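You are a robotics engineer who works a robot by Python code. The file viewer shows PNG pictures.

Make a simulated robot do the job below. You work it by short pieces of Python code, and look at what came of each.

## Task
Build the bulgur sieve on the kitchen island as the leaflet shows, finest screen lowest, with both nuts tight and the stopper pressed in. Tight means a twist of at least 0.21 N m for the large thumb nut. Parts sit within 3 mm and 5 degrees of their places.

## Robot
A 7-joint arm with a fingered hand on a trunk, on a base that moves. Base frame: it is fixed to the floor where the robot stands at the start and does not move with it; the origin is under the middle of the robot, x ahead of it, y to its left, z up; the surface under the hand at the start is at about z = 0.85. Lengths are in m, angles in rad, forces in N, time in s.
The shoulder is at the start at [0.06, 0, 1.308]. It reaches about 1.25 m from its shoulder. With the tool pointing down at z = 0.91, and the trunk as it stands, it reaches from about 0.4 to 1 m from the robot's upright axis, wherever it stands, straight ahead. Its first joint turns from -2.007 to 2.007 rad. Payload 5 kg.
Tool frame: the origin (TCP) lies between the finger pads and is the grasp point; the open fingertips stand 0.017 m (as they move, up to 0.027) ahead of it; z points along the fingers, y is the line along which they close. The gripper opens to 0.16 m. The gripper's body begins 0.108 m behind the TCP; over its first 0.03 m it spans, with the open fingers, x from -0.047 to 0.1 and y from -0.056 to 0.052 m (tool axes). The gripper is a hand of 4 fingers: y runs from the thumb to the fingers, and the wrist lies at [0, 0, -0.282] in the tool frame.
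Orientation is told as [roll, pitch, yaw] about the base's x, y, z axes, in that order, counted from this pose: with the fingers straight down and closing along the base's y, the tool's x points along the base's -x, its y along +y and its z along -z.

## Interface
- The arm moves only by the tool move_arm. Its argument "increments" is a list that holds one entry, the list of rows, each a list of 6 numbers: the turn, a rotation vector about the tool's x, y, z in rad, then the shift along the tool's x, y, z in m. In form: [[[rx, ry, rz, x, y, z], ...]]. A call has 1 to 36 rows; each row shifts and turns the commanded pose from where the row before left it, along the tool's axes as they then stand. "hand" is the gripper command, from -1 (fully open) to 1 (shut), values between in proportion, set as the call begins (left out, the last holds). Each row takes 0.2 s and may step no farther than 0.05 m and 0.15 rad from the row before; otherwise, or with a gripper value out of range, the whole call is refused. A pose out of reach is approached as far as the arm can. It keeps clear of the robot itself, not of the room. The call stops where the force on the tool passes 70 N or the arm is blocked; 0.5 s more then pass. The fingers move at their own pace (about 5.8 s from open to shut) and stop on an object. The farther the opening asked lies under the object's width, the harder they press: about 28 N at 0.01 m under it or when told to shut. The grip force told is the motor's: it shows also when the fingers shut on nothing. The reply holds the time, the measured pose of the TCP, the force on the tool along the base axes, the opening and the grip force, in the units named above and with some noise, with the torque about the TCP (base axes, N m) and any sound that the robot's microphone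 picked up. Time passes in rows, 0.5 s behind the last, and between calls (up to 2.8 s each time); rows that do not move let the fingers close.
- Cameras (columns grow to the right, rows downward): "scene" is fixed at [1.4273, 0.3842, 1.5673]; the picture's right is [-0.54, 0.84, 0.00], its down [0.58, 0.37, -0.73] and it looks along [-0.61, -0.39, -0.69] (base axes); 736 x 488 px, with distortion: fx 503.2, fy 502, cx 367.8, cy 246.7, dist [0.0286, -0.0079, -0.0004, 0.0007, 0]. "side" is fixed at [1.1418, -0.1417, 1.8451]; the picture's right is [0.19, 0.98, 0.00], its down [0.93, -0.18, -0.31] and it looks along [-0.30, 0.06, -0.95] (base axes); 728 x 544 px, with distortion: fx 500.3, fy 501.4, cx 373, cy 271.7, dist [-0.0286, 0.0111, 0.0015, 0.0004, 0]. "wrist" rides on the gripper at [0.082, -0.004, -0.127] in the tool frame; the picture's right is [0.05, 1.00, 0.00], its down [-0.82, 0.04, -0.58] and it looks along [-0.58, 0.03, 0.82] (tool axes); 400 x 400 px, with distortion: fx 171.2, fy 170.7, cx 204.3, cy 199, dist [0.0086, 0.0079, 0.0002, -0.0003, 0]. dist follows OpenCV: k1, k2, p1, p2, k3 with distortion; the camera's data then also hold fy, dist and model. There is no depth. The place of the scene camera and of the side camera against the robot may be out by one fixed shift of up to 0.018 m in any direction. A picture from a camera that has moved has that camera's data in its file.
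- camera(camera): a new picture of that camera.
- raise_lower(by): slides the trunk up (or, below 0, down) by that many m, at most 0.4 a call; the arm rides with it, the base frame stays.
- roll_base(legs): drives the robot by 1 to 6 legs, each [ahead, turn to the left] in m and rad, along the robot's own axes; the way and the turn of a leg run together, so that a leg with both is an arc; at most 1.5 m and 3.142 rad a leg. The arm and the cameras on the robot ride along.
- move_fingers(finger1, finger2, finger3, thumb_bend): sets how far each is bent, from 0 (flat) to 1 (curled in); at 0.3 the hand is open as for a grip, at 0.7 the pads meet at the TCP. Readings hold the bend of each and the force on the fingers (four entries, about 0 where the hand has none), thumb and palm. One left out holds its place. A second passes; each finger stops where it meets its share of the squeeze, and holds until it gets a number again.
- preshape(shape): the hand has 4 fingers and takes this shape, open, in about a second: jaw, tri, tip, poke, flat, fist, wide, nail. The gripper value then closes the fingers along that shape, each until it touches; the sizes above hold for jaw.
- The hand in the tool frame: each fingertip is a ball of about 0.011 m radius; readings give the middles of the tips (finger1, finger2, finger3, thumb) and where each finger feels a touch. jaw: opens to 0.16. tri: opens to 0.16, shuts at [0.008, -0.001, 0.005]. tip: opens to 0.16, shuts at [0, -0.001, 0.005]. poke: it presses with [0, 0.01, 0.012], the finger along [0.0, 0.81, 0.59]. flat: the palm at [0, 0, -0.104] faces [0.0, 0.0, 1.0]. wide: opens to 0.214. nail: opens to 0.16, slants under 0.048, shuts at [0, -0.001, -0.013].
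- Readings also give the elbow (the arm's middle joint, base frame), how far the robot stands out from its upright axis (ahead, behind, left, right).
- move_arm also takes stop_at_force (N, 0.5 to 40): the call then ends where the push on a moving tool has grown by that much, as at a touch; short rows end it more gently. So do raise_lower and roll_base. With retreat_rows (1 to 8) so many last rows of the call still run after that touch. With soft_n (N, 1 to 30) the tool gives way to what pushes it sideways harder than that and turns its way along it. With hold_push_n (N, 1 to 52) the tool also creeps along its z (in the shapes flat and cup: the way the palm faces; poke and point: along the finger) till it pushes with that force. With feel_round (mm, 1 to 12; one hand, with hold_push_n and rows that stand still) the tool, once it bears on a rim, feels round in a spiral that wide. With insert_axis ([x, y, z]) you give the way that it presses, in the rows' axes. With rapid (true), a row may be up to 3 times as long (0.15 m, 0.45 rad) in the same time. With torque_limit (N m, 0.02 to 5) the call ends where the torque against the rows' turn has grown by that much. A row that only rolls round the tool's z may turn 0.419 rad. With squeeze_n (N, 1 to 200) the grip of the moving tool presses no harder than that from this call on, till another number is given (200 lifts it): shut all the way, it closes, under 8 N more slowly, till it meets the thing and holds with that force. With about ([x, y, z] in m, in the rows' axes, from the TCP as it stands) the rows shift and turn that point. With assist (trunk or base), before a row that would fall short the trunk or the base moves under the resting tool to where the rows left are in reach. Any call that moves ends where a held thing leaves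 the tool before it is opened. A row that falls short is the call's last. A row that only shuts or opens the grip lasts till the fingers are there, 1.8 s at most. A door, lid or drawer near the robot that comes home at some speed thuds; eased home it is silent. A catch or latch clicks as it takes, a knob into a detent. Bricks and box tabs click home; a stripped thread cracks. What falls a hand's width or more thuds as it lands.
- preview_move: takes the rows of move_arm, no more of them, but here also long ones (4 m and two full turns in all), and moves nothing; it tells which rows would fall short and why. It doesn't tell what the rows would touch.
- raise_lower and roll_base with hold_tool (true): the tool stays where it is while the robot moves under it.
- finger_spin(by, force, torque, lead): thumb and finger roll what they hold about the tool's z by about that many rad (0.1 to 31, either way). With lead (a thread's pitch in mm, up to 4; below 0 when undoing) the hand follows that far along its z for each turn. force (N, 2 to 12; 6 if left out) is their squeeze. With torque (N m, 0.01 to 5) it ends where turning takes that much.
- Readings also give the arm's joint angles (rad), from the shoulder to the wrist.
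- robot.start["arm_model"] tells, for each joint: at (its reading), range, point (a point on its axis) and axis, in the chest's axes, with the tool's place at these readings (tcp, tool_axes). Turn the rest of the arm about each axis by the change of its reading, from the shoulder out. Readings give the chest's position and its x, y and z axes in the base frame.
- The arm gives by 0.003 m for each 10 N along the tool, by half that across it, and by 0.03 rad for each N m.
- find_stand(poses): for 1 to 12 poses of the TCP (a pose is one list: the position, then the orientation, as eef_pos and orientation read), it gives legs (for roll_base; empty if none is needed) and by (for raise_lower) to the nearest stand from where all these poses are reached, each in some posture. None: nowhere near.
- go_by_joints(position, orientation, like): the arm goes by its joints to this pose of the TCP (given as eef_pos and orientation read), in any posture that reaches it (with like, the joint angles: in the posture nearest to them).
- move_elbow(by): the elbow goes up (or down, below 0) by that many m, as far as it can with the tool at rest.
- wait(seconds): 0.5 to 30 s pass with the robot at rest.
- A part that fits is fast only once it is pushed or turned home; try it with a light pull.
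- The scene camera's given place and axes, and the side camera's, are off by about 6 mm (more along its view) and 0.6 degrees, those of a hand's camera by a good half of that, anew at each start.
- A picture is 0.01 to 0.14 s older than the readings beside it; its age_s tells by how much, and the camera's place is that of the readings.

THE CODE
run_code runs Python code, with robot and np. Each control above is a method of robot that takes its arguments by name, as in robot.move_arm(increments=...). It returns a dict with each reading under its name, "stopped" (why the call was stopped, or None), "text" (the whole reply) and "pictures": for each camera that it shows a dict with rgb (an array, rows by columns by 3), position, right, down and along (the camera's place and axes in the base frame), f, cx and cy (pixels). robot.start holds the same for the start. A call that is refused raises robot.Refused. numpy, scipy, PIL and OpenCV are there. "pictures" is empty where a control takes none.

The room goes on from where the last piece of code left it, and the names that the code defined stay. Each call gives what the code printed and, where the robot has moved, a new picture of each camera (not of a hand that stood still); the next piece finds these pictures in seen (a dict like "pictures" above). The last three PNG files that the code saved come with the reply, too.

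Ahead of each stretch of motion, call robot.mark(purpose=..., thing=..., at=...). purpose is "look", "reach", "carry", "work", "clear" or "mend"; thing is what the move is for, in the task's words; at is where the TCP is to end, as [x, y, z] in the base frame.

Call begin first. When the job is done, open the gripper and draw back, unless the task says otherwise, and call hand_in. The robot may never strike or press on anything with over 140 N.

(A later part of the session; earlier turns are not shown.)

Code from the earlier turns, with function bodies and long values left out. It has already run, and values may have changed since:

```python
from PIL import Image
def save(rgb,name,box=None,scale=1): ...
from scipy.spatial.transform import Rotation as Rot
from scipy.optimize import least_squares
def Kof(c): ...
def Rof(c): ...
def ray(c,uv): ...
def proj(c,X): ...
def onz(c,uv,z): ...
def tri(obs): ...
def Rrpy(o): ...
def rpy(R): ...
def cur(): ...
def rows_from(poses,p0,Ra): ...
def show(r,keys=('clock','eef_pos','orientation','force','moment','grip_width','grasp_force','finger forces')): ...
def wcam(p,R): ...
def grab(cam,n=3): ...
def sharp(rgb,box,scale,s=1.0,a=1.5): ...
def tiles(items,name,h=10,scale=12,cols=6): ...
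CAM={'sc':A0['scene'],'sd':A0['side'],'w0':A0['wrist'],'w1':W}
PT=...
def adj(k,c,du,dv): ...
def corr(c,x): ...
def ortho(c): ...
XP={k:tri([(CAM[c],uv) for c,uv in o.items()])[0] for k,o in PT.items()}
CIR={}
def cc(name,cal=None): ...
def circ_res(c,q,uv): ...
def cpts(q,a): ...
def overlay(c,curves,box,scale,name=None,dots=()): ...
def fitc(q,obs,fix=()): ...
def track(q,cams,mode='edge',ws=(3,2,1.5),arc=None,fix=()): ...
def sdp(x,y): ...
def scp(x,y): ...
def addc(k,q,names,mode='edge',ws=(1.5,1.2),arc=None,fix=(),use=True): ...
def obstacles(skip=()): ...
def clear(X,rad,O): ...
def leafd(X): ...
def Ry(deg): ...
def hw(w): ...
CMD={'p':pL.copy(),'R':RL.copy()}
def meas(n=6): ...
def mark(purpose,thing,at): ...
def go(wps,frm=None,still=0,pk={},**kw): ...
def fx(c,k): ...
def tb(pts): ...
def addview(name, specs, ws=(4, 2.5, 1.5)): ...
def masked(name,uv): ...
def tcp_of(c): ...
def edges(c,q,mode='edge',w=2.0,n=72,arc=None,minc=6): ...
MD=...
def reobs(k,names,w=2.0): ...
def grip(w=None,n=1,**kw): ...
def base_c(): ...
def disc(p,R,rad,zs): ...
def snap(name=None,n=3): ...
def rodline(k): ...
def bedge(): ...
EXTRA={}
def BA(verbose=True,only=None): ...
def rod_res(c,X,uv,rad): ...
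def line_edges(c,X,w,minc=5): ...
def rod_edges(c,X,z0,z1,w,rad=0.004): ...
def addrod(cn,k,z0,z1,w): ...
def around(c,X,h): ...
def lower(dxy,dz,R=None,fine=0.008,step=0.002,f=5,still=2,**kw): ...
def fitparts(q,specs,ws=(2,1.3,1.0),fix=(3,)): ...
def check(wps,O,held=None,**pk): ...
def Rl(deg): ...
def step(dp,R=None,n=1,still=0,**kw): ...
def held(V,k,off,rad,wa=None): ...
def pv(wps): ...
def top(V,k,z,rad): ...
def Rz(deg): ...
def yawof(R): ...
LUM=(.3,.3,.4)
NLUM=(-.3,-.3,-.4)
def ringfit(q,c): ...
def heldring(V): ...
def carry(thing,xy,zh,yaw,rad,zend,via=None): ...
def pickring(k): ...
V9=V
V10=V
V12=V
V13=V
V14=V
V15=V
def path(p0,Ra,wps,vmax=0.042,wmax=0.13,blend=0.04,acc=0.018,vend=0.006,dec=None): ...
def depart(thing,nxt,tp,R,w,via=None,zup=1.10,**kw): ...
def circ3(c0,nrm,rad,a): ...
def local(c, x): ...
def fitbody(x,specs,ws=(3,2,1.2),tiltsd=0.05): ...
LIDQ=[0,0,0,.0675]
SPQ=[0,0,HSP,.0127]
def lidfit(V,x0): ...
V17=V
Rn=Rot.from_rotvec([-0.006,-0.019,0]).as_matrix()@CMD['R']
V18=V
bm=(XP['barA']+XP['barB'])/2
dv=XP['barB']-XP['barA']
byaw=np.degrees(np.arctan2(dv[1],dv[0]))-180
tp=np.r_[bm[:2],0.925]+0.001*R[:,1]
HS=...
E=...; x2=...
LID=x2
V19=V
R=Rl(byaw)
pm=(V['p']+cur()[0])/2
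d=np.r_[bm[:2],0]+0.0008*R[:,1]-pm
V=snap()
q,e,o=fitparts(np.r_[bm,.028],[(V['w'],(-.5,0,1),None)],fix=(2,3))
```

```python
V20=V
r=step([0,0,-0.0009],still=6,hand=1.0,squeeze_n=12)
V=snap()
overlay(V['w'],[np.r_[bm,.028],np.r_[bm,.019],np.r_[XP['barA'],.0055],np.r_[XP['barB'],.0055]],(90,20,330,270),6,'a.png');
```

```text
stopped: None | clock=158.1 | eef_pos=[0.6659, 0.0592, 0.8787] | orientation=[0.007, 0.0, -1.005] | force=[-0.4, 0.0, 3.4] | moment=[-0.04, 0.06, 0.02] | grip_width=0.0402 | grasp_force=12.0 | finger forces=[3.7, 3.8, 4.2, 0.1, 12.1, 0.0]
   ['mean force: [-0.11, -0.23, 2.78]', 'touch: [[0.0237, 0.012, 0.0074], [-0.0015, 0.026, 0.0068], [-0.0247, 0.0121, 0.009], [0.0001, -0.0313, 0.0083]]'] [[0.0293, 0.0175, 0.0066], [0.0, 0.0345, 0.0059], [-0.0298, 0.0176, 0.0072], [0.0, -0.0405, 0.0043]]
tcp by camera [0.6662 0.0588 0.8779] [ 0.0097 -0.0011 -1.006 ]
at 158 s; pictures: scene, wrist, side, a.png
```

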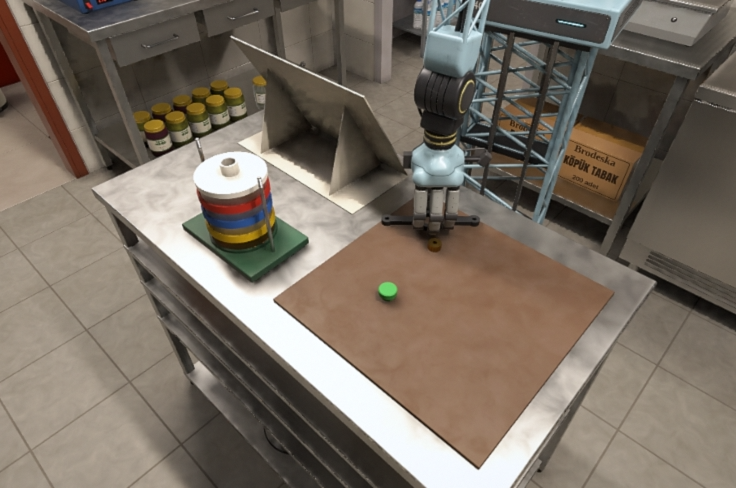

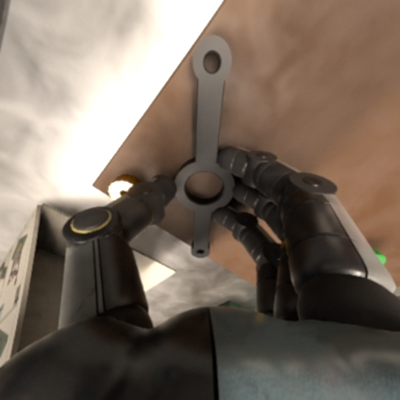

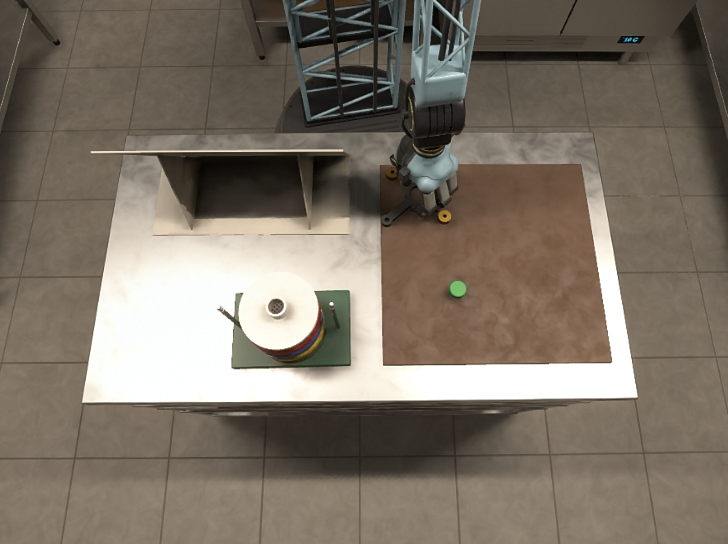

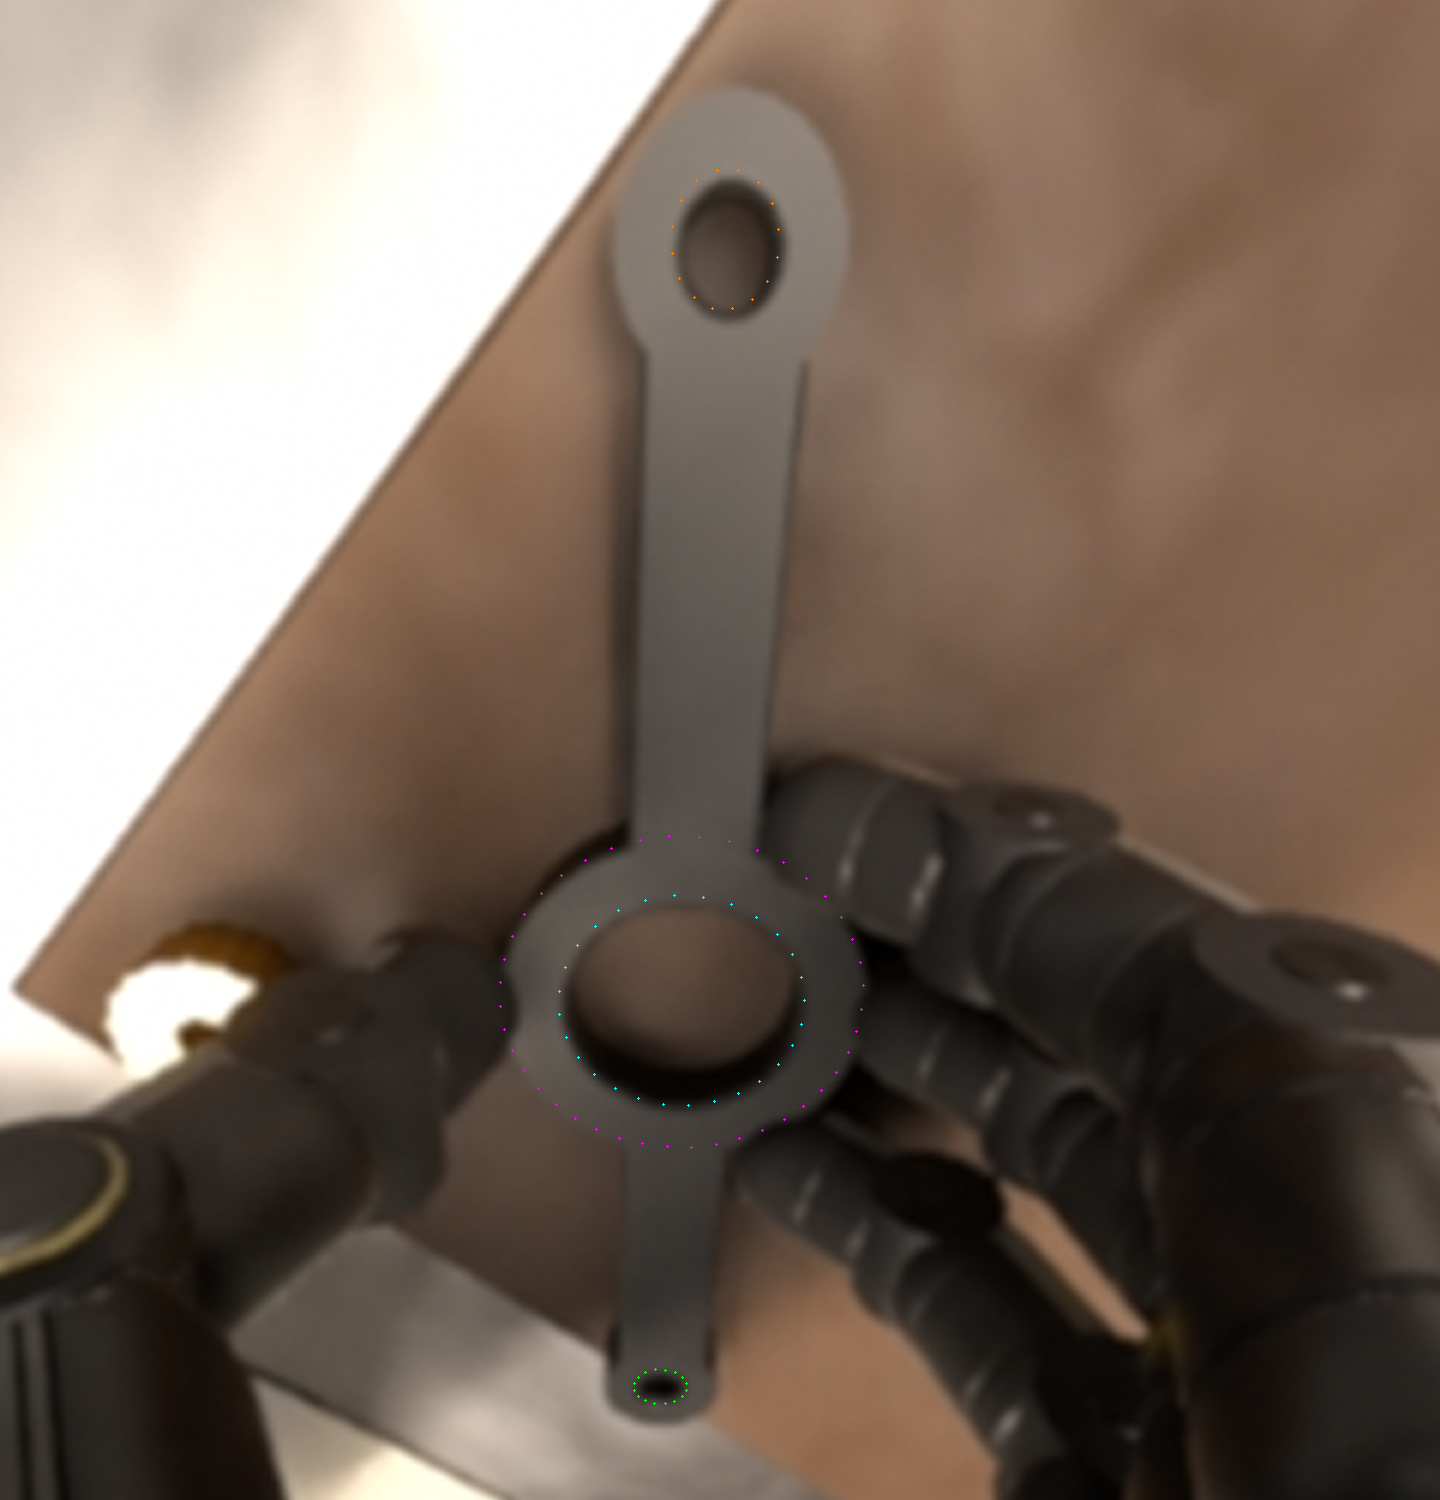

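```python
V21=V
OLD={'w9':V9,'w10':V10,'w12':V12,'w13':V13,'w14':V14,'w15':V15,'w17':V17,'w18':V18}
for k,v in OLD.items(): CAM[k]=v['wrist']
r2={'w9':(106,60.5),'w10':(69,60),'w12':(309.5,82),'w13':(340,80.5),'w14':(174.2,52.5),'w15':(169,58.5),'w17':(189.7,59.2),'w18':(191,60.2)}
r1={'w12':(161.8,290.3),'w13':(160.5,310),'w14':(217.3,277),'w15':(218.5,296),'w18':(221.7,265.7)}
it=[]
for k,uv in r2.items():
    c=cc(k);q=np.r_[onz(c,uv,1.0495)[0],0.0035]
    for w in(2.5,1.5,1):
        E=edges(c,q,LUM,w,48);q,e=fitc(q,[(c,E)],fix=(2,))
    r2[k]=tuple(proj(c,q[:3])[0]);print(k,q,round(e,2),np.round(r2[k],1));it.append((c,r2[k],k))
for k,uv in r1.items(): it.append((cc(k),uv,'r1 '+k));print(k,onz(cc(k),uv,1.0495))
tiles(it,'a.png',h=20,scale=7,cols=5)
```

```text
w9 [ 0.9223 -0.1562  1.0495  0.003 ] 0.11 [106.3  61. ]
w10 [ 0.9209 -0.1586  1.0495  0.0027] 0.09 [69.5 61.7]
w12 [ 0.9211 -0.1567  1.0495  0.0029] 0.11 [309.7  82.7]
w13 [ 0.9225 -0.1555  1.0495  0.0036] 0.17 [342.4  80.4]
w14 [ 0.9218 -0.1584  1.0495  0.0031] 0.09 [174.1  52.8]
w15 [ 0.9213 -0.1573  1.0495  0.0031] 0.09 [168.7  58.4]
w17 [ 0.9216 -0.1579  1.0495  0.0031] 0.0 [189.6  59. ]
w18 [ 0.9218 -0.1566  1.0495  0.0031] 0.09 [190.8  60. ]
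w12 [[ 0.8929 -0.3386  1.0495]]
w13 [[ 0.895  -0.3416  1.0495]]
w14 [[ 0.8941 -0.3388  1.0495]]
w15 [[ 0.8926 -0.342   1.0495]]
w18 [[ 0.8937 -0.3385  1.0495]]
at 158 s; pictures: a.png
```

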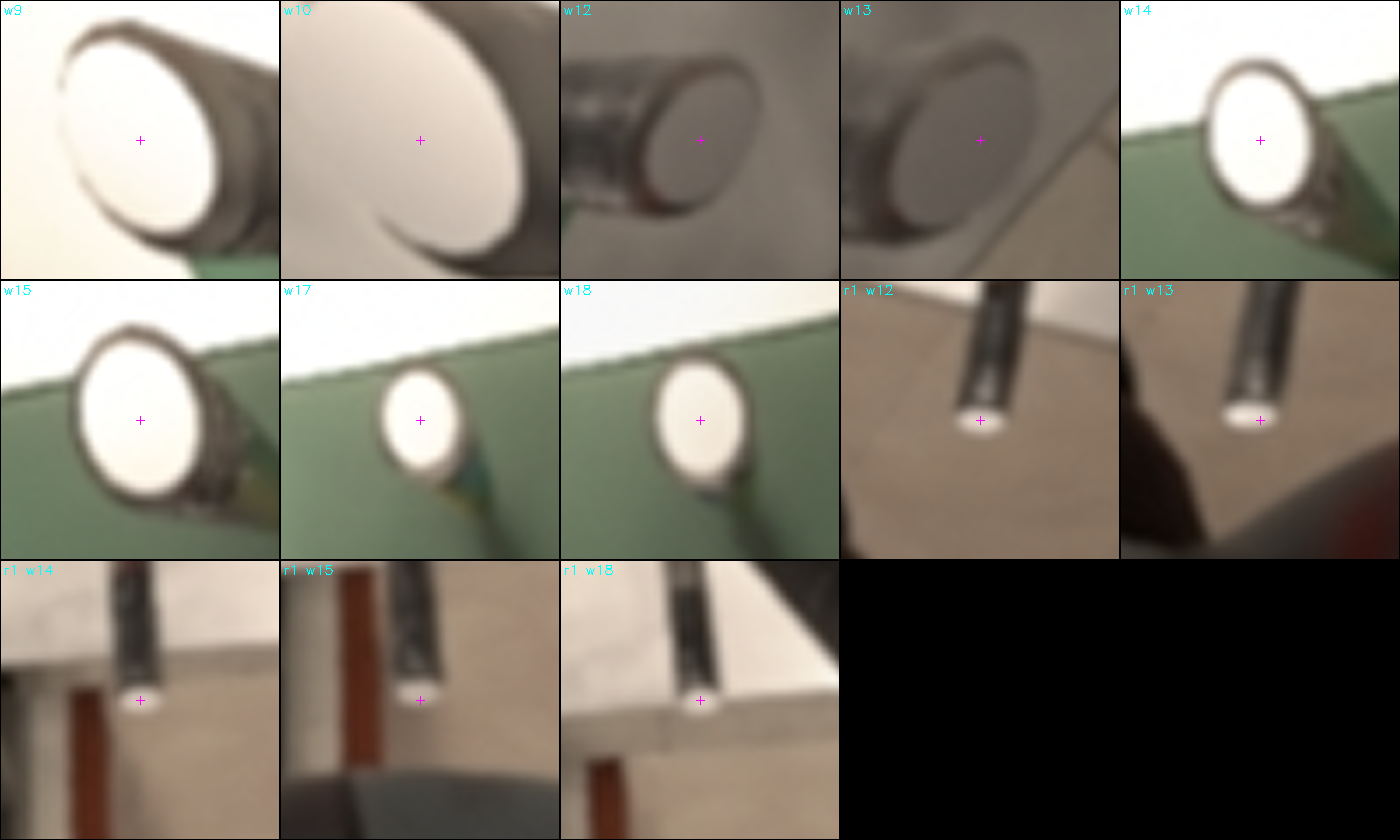

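```python
for k in('w10','w13'): CAM.pop(k);r2.pop(k);r1.pop(k,None)
r1['w15']=(218.2,294.9);r1['w14']=(217.2,276.7)
PT['rod2'].update(r2);PT['rod1'].update(r1);PT['rod2'].pop('w0')
PT['b1']['w14']=(131.3,57.0);PT['b2']['w14']=(251.3,31.9);PT['b2']['w9']=(238.0,15.8);PT['b1']['w12']=(188.6,15.3);PT['b1']['w17']=(143.3,58.3);PT['b1']['w18']=(137.8,59.2)
EXTRA['gap']=(None,['rod1','rod2','barA','barB'],lambda c,a,b,d,e:[(np.linalg.norm(a-b)-np.linalg.norm(d-e))/0.0002])
BA(only=['sc','sd','w','rod1','rod2','seat','b0','b1','b2','b3','nut1','nut2','barA','barB','stopc','lid'])
SC=CIR['seat'][:2].copy();bc=base_c();dv=XP['rod2']-XP['rod1'];RYAW=np.degrees(np.arctan2(dv[1],dv[0]));print(RYAW,np.linalg.norm(dv))
def local6(c,x):
    A=Rot.from_rotvec([x[3],x[4],0]).as_matrix()@Rot.from_rotvec([0,0,x[5]]).as_matrix();c=dict(c);c['position']=A.T@(c['position']-x[:3])
    for k in('right','down','along'): c[k]=A.T@c[k]
    return c
HL=0.092
BARC=[([HL,0,0,.0055],NLUM,None),([HL,0,0,.012],'edge',None),([0,0,0,.0188],NLUM,(70,290)),([-HL,0,0,.0055],NLUM,None)]
def barfit(cams,x,ws=(2.5,1.5,1.0)):
    x=np.array(x,float)
    for w in ws:
        E=[(c,np.array(q),edges(local6(c,x),np.array(q),m,w,48,a)) for c in cams for q,m,a in BARC]
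        f=lambda x:np.concatenate([circ_res(local6(c,x),q,e) for c,q,e in E if len(e)]+[x[3:5]/0.05*0.3])
        s=least_squares(f,x,x_scale=[.001]*3+[.01]*3,loss='soft_l1',f_scale=.3);x=s.x
    return x,round(float(np.median(np.abs(s.fun))),2),[e for c,q,e in E]
for v in(V19,V20,V21):
    c=fx(v['wrist'],'w');x,e,E=barfit([c],np.r_[bm,0,0,np.radians(byaw+180)])
    print(x,e,v['R'].T@(x[:3]-v['p']),np.degrees(x[5])-180-yawof(v['R']))
BOFF=v['R'].T@(x[:3]-v['p']);BDY=np.degrees(x[5])-180-yawof(v['R'])
overlay(local6(c,x),[b[0] for b in BARC],(150,20,270,270),6,'a.png',dots=E);
```

```text
cost 142.9 2
sc [ 0.0162 -0.0024  0.005  -0.0066 -0.0065  0.0001] [0.0013 0.0019 0.0016 0.0014 0.0012 0.0009]
sd [ 0.0106 -0.0094  0.0101  0.001  -0.0003 -0.0118] [0.0015 0.0017 0.002  0.0016 0.0014 0.001 ]
w [-0.0019 -0.0009 -0.0016 -0.      0.0045  0.0037] [0.0003 0.0011 0.0015 0.0011 0.0011 0.0011]
nut1 [0.6059 0.0127 0.8716] [0.0005 0.0005 0.0019] {'sd': [0.0, 0.2], 'sc': [0.1, 0.1], 'w0': [0.1, 0.0], 'w1': [0.1, -0.1], 'w6': [0.3, 0.3]}
nut2 [0.7277 0.1016 0.8716] [0.0006 0.0005 0.0019] {'sd': [0.0, 0.0], 'sc': [0.0, 0.0], 'w0': [0.1, -0.2], 'w1': [-0.0, 0.2]}
barA [ 0.7142 -0.0193  0.8691] [0.0006 0.0005 0.002 ] {'sd': [0.1, 0.1], 'sc': [0.1, 0.0], 'w0': [-0.0, -0.0], 'w6': [-0.1, 0.1]}
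barB [0.6157 0.1359 0.8691] [0.0006 0.0005 0.002 ] {'sd': [-0.3, 0.1], 'sc': [-0.1, -0.0], 'w0': [0.1, 0.1]}
rod1 [ 0.8935 -0.3388  1.0488] [0.0004 0.0004 0.0019] {'sd': [-0.8, -0.4], 'sc': [-0.1, 0.1], 'w12': [0.3, 0.0], 'w14': [0.1, 0.2], 'w15': [0.2, -0.2], 'w18': [0.1, -0.2]}
rod2 [ 0.9213 -0.1571  1.0488] [0.0003 0.0003 0.0019] {'sd': [-0.0, 0.2], 'sc': [-0.2, -0.2], 'w9': [0.0, 0.2], 'w12': [-0.1, 0.1], 'w14': [-0.2, -0.3], 'w15': [-0.0, -0.0], 'w17': [0.0, -0.2], 'w18': [-0.1, 0.1]}
b0 [ 0.8167 -0.3502  0.8681] [0.0007 0.0007 0.0019] {'sd': [-0.2, -0.1], 'sc': [-0.2, 0.3]}
b1 [ 0.8514 -0.1234  0.8679] [0.0004 0.0003 0.0019] {'sd': [-0.3, 0.1], 'sc': [0.2, -0.2], 'w0': [-0.5, 0.6], 'w14': [0.2, -0.2], 'w12': [0.1, -0.1], 'w17': [-0.2, 0.1], 'w18': [0.1, 0.0]}
b2 [ 0.9981 -0.1456  0.8681] [0.0004 0.0004 0.0019] {'sd': [-0.0, 0.1], 'sc': [-0.4, 0.5], 'w14': [-0.1, 0.3], 'w9': [-0.2, -0.2]}
b3 [ 0.9631 -0.3723  0.868 ] [0.0007 0.0007 0.002 ] {'sd': [0.0, 0.3], 'sc': [-0.0, -0.3]}
lid [0.6903 0.1996 0.869  0.0674] [0.0003 0.0003 0.0018 0.0001] {'sd': 0.13, 'sc': 0.12, 'w0': 0.11, 'w2': 0.16, 'w6': 0.11, 'w3': 0.13}
seat [ 0.9074 -0.248   0.8708  0.0639] [0.0003 0.0003 0.0019 0.0004] {'sc': 0.15, 'sd': 0.15}
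stopc [0.8901 0.0904 0.8781 0.016 ] [0.0003 0.0003 0.0019 0.0001] {'sd': 0.17, 'sc': 0.41, 'w0': 0.35, 'w6': 0.3}
{'w4rod1': 1.3, 'w4rod2': 5.4, 'scrod1': 3.8, 'sdrod1': 2.6, 'scrod2': 3.4, 'sdrod2': 1.9, 'pz': 0.0, 'ctr': 1.1, 'gap': 0.0}
81.31785836393237 0.18380038715305028
[ 0.6647  0.0581  0.8689  0.001  -0.0372  2.1342] 0.18 [ 0.0015 -0.0002  0.0539] -0.06700766457621654
[0.6654 0.0581 0.8686 0.0132 0.0086 2.1319] 0.11 [-0.0006 -0.0014  0.0093] -0.1909620344607248
[0.6653 0.0575 0.8687 0.0157 0.0051 2.1323] 0.1 [-0.0005 -0.0015  0.0092] -0.18908605207274576
at 158 s; pictures: a.png
```

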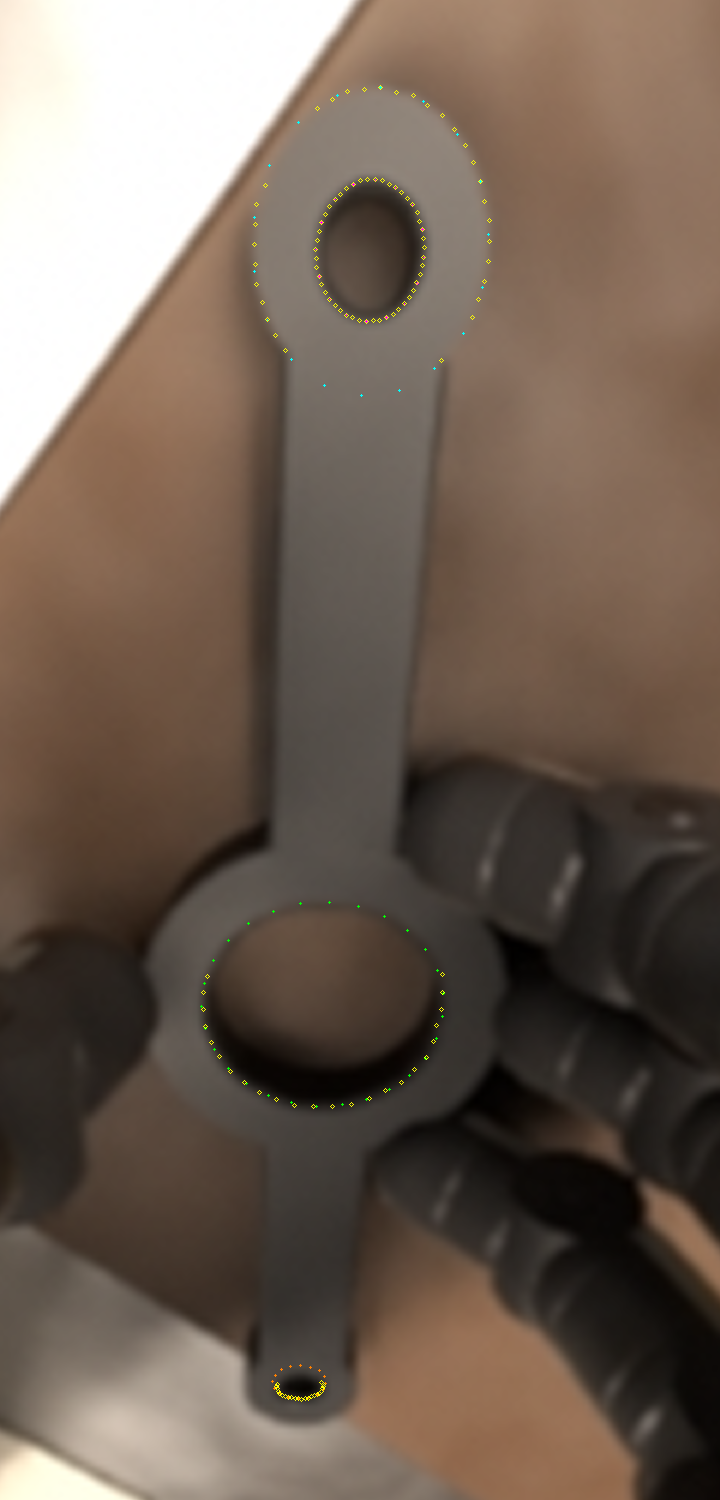

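```python
Rn=Rz(RYAW-180-BDY-yawof(CMD['R']))@CMD['R'];tp=np.r_[SC-(Rn@BOFF)[:2]+[-0.0003,0.0008],1.078]
mark('carry','clamp bar',np.r_[tp[:2],1.035])
r=step([0,0,0.02],n=3)
V=snap(n=1);x,e,E=barfit([V['w']],np.r_[V['p']+V['R']@BOFF,0,0,np.radians(yawof(V['R'])+180+BDY)]);o=V['R'].T@(x[:3]-V['p']);print(x,e,o)
assert not r['stopped'] and r['finger forces'][4]>7 and np.linalg.norm(o-BOFF)<0.002
p0=CMD['p'].copy();Rm=CMD['R']
wps=[(p0+[0.015,0,0.06],Rm),([0.86,0.02,1.11],Rz(0.7*(yawof(Rn)-yawof(Rm)))@Rm),(np.r_[tp[:2],1.115],Rn),(tp,Rn)]
pk=dict(blend=0.045,vmax=0.036,acc=0.009,dec=0.006,vend=0.003)
BP=np.array([[x_,0,0.02] for x_ in np.linspace(-.104,.104,21)]);O={'rods':obstacles()['rods'],'stack':np.array([[*SC,1.016,.068],[*SC,1.038,.017]])}
cl=np.array([(leafd(p+np.vstack([BP,HS])@R_.T).min(),clear(p+BP@R_.T,0,O)[0]) for p,R_ in path(p0,Rm,wps,**pk)]);print(cl.T.round(3))
assert cl[:,0].min()>0.04 and cl[:-4,1].min()>0.025
r=go(wps,pk=pk,still=2)
V=snap()
def barshow(V):
    x,e,E=barfit([V['w']],np.r_[V['p']+V['R']@BOFF,0,0,np.radians(yawof(V['R'])+180+BDY)]);print('bar',x,np.degrees(x[5]),e,V['R'].T@(x[:3]-V['p']))
    A=Rot.from_rotvec([x[3],x[4],0]).as_matrix()@Rot.from_rotvec([0,0,x[5]]).as_matrix();a=np.linspace(0,6.28,24)
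    cv=[np.vstack([x[:3]+cpts(b[0],a)@A.T for b in BARC]),np.r_[XP['rod2'],.0031],np.r_[XP['rod1'],.0031],bedge(),np.r_[LID[:3],.0675]]
    overlay(V['w'],cv,(120,20,290,280),6,'a.png')
    Image.fromarray(np.vstack([overlay(V[j],cv,np.array(around(V[j],x[:3]-[0,0,.01],75))+[0,35,0,-35],9) for j in 'sd'])).save('b.png')
    return x,A
x,A=barshow(V)
```

```text
stopped: None | clock=159.2 | eef_pos=[0.6656, 0.0598, 0.8975] | orientation=[0.009, -0.003, -1.007] | force=[-0.2, 0.0, -1.2] | moment=[0.03, 0.03, -0.03] | grip_width=0.0397 | grasp_force=11.6 | finger forces=[3.2, 3.7, 3.9, 0.0, 10.0, 0.0]
   ['touch: [[0.0241, 0.0122, 0.0069], [-0.001, 0.0258, 0.007], [-0.0236, 0.0117, 0.0072], [-0.0002, -0.0299, 0.0075]]'] [[0.0299, 0.0181, 0.0064], [0.0, 0.0345, 0.0059], [-0.0298, 0.0176, 0.0072], [0.0, -0.0405, 0.0043]]
tcp by camera [0.6681 0.0598 0.8976] [ 0.01   -0.0032 -1.0068]
[ 0.6668  0.0586  0.8888 -0.0059 -0.0298  2.1266] 0.15 [-0.0003 -0.0019  0.0088]
[[0.106 0.107 0.108 0.11  0.113 0.117 0.121 0.127 0.139 0.148 0.146 0.138 0.136 0.141 0.153 0.164 0.175 0.184 0.185 0.184 0.183 0.183]
 [0.219 0.216 0.211 0.197 0.178 0.16  0.144 0.125 0.108 0.093 0.076 0.062 0.059 0.056 0.052 0.049 0.046 0.045 0.034 0.021 0.012 0.009]]
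stopped: None | clock=164.1 | eef_pos=[0.9101, -0.2472, 1.0797] | orientation=[0.013, -0.007, -1.719] | force=[0.7, 0.0, -1.7] | moment=[0.0, 0.03, 0.02] | grip_width=0.0401 | grasp_force=11.9 | finger forces=[3.9, 3.4, 3.9, 0.1, 10.2, 0.1]
  rows 24 err [ 0.0015 -0.0003  0.0017] [-0.0072 -0.0009  0.    ]
   ['mean force: [-0.47, -0.65, -1.44]', 'touch: [[0.0246, 0.0115, 0.0066], [-0.0006, 0.0264, 0.0068], [-0.0247, 0.0125, 0.0067], [-0.0003, -0.0307, 0.0071]]']
tcp by camera [ 0.9095 -0.2464  1.0773] [ 0.0155 -0.0088 -1.7215]
bar [ 0.9079 -0.2469  1.0681 -0.0015 -0.0313  1.4149] 81.06752358751515 0.2 [-0.0006 -0.0017  0.0092]
at 164 s; pictures: scene, wrist, side, a.png, b.png
```

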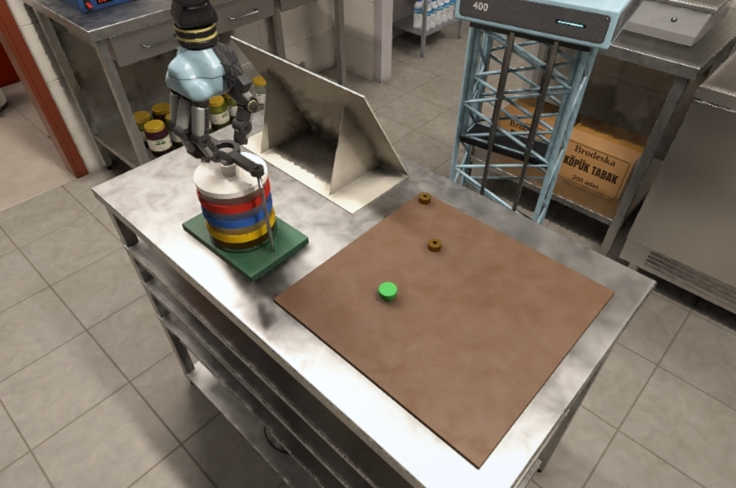

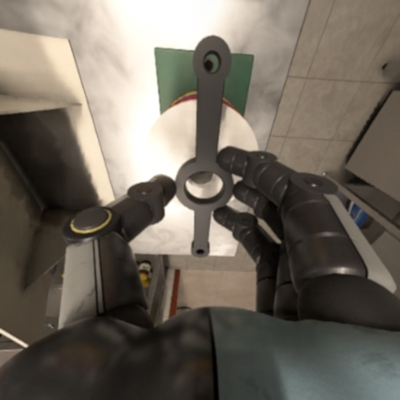

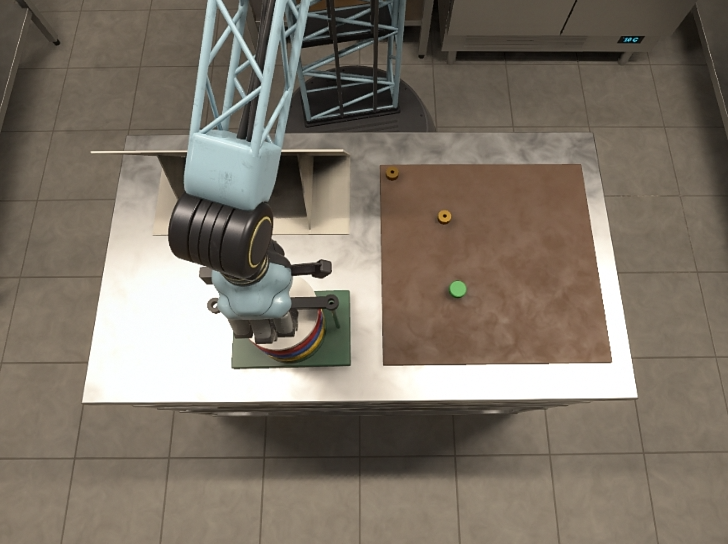

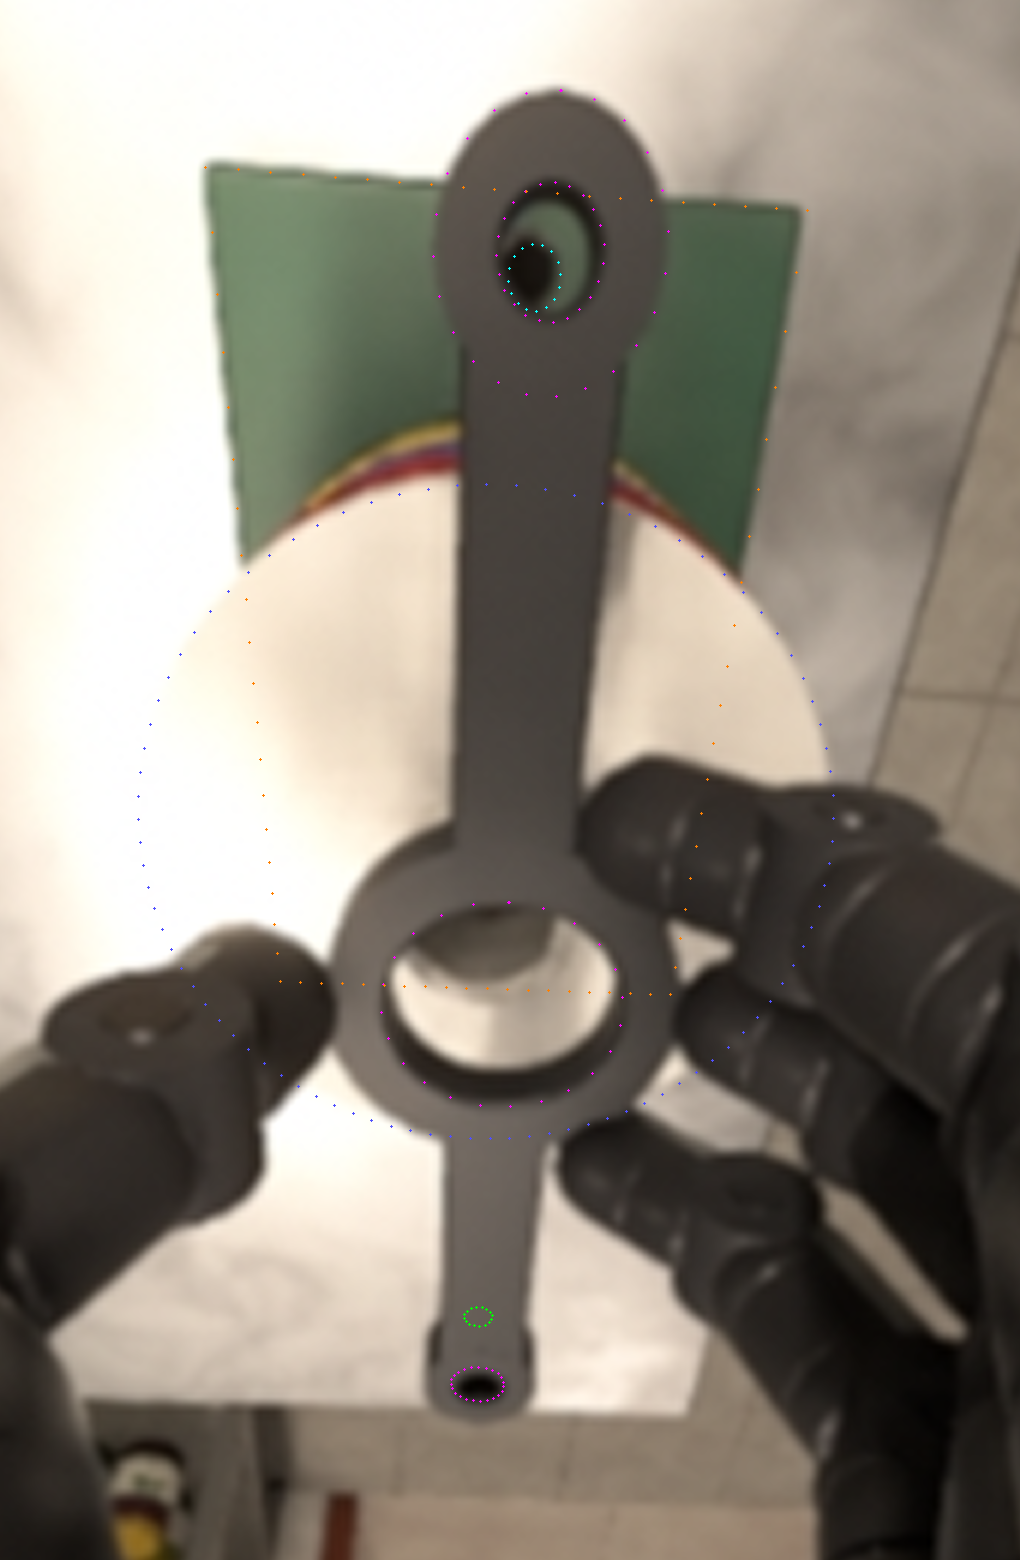

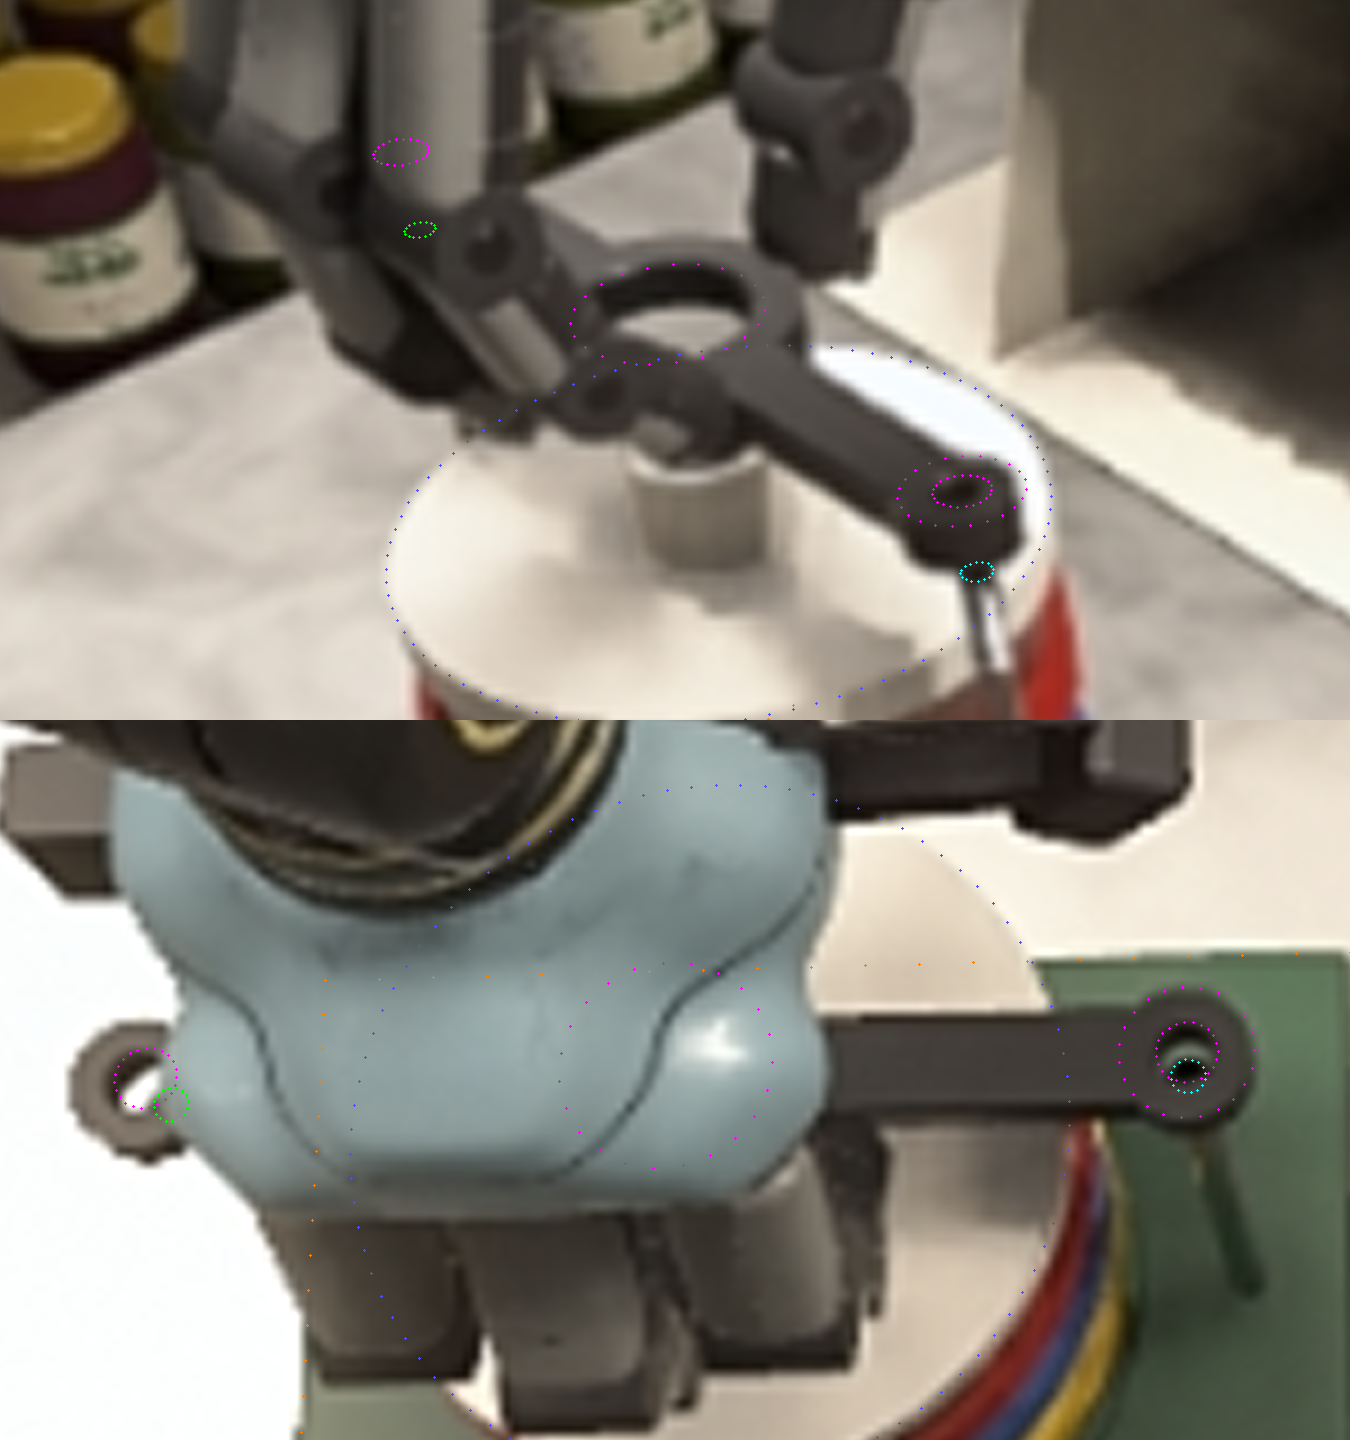

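```python
V22=V
Rn=Rot.from_rotvec([0.003,0.014,np.radians(0.12)]).as_matrix()@CMD['R']
r=lower([-0.0009,-0.0003],0.047,R=Rn,fine=0.043,step=0.0025,f=4)
V=snap();x,A=barshow(V)
```

```text
stopped: stopped in row 19: the force on the tool changed by as much as was asked; the commanded pose now lies on the row's line, as far along as the tool got | clock=168.5 | eef_pos=[0.9083, -0.2473, 1.0379] | orientation=[-0.002, -0.006, -1.718] | force=[-0.2, -0.6, -1.3] | moment=[-0.02, -0.04, -0.02] | grip_width=0.0406 | grasp_force=11.5 | finger forces=[3.3, 3.9, 4.9, 0.1, 10.4, 0.0]
   ['touch: [[0.0244, 0.0127, 0.007], [-0.0008, 0.026, 0.0069], [-0.0233, 0.0132, 0.0066], [-0.0002, -0.0308, 0.0068]]', "stopped in row 19: the force on the tool changed by as much as was asked; the commanded pose now lies on the row's line, as far along as the tool got"]
  err [ 0.0006 -0.0001  0.0069]
tcp by camera [ 0.9096 -0.2475  1.0371] [-0.0003 -0.0068 -1.7194]
bar [ 0.9084 -0.248   1.0284  0.0071 -0.0138  1.4148] 81.06240105656293 0.21 [-0.0007 -0.0011  0.0087]
at 168 s; pictures: scene, wrist, side, a.png, b.png
```

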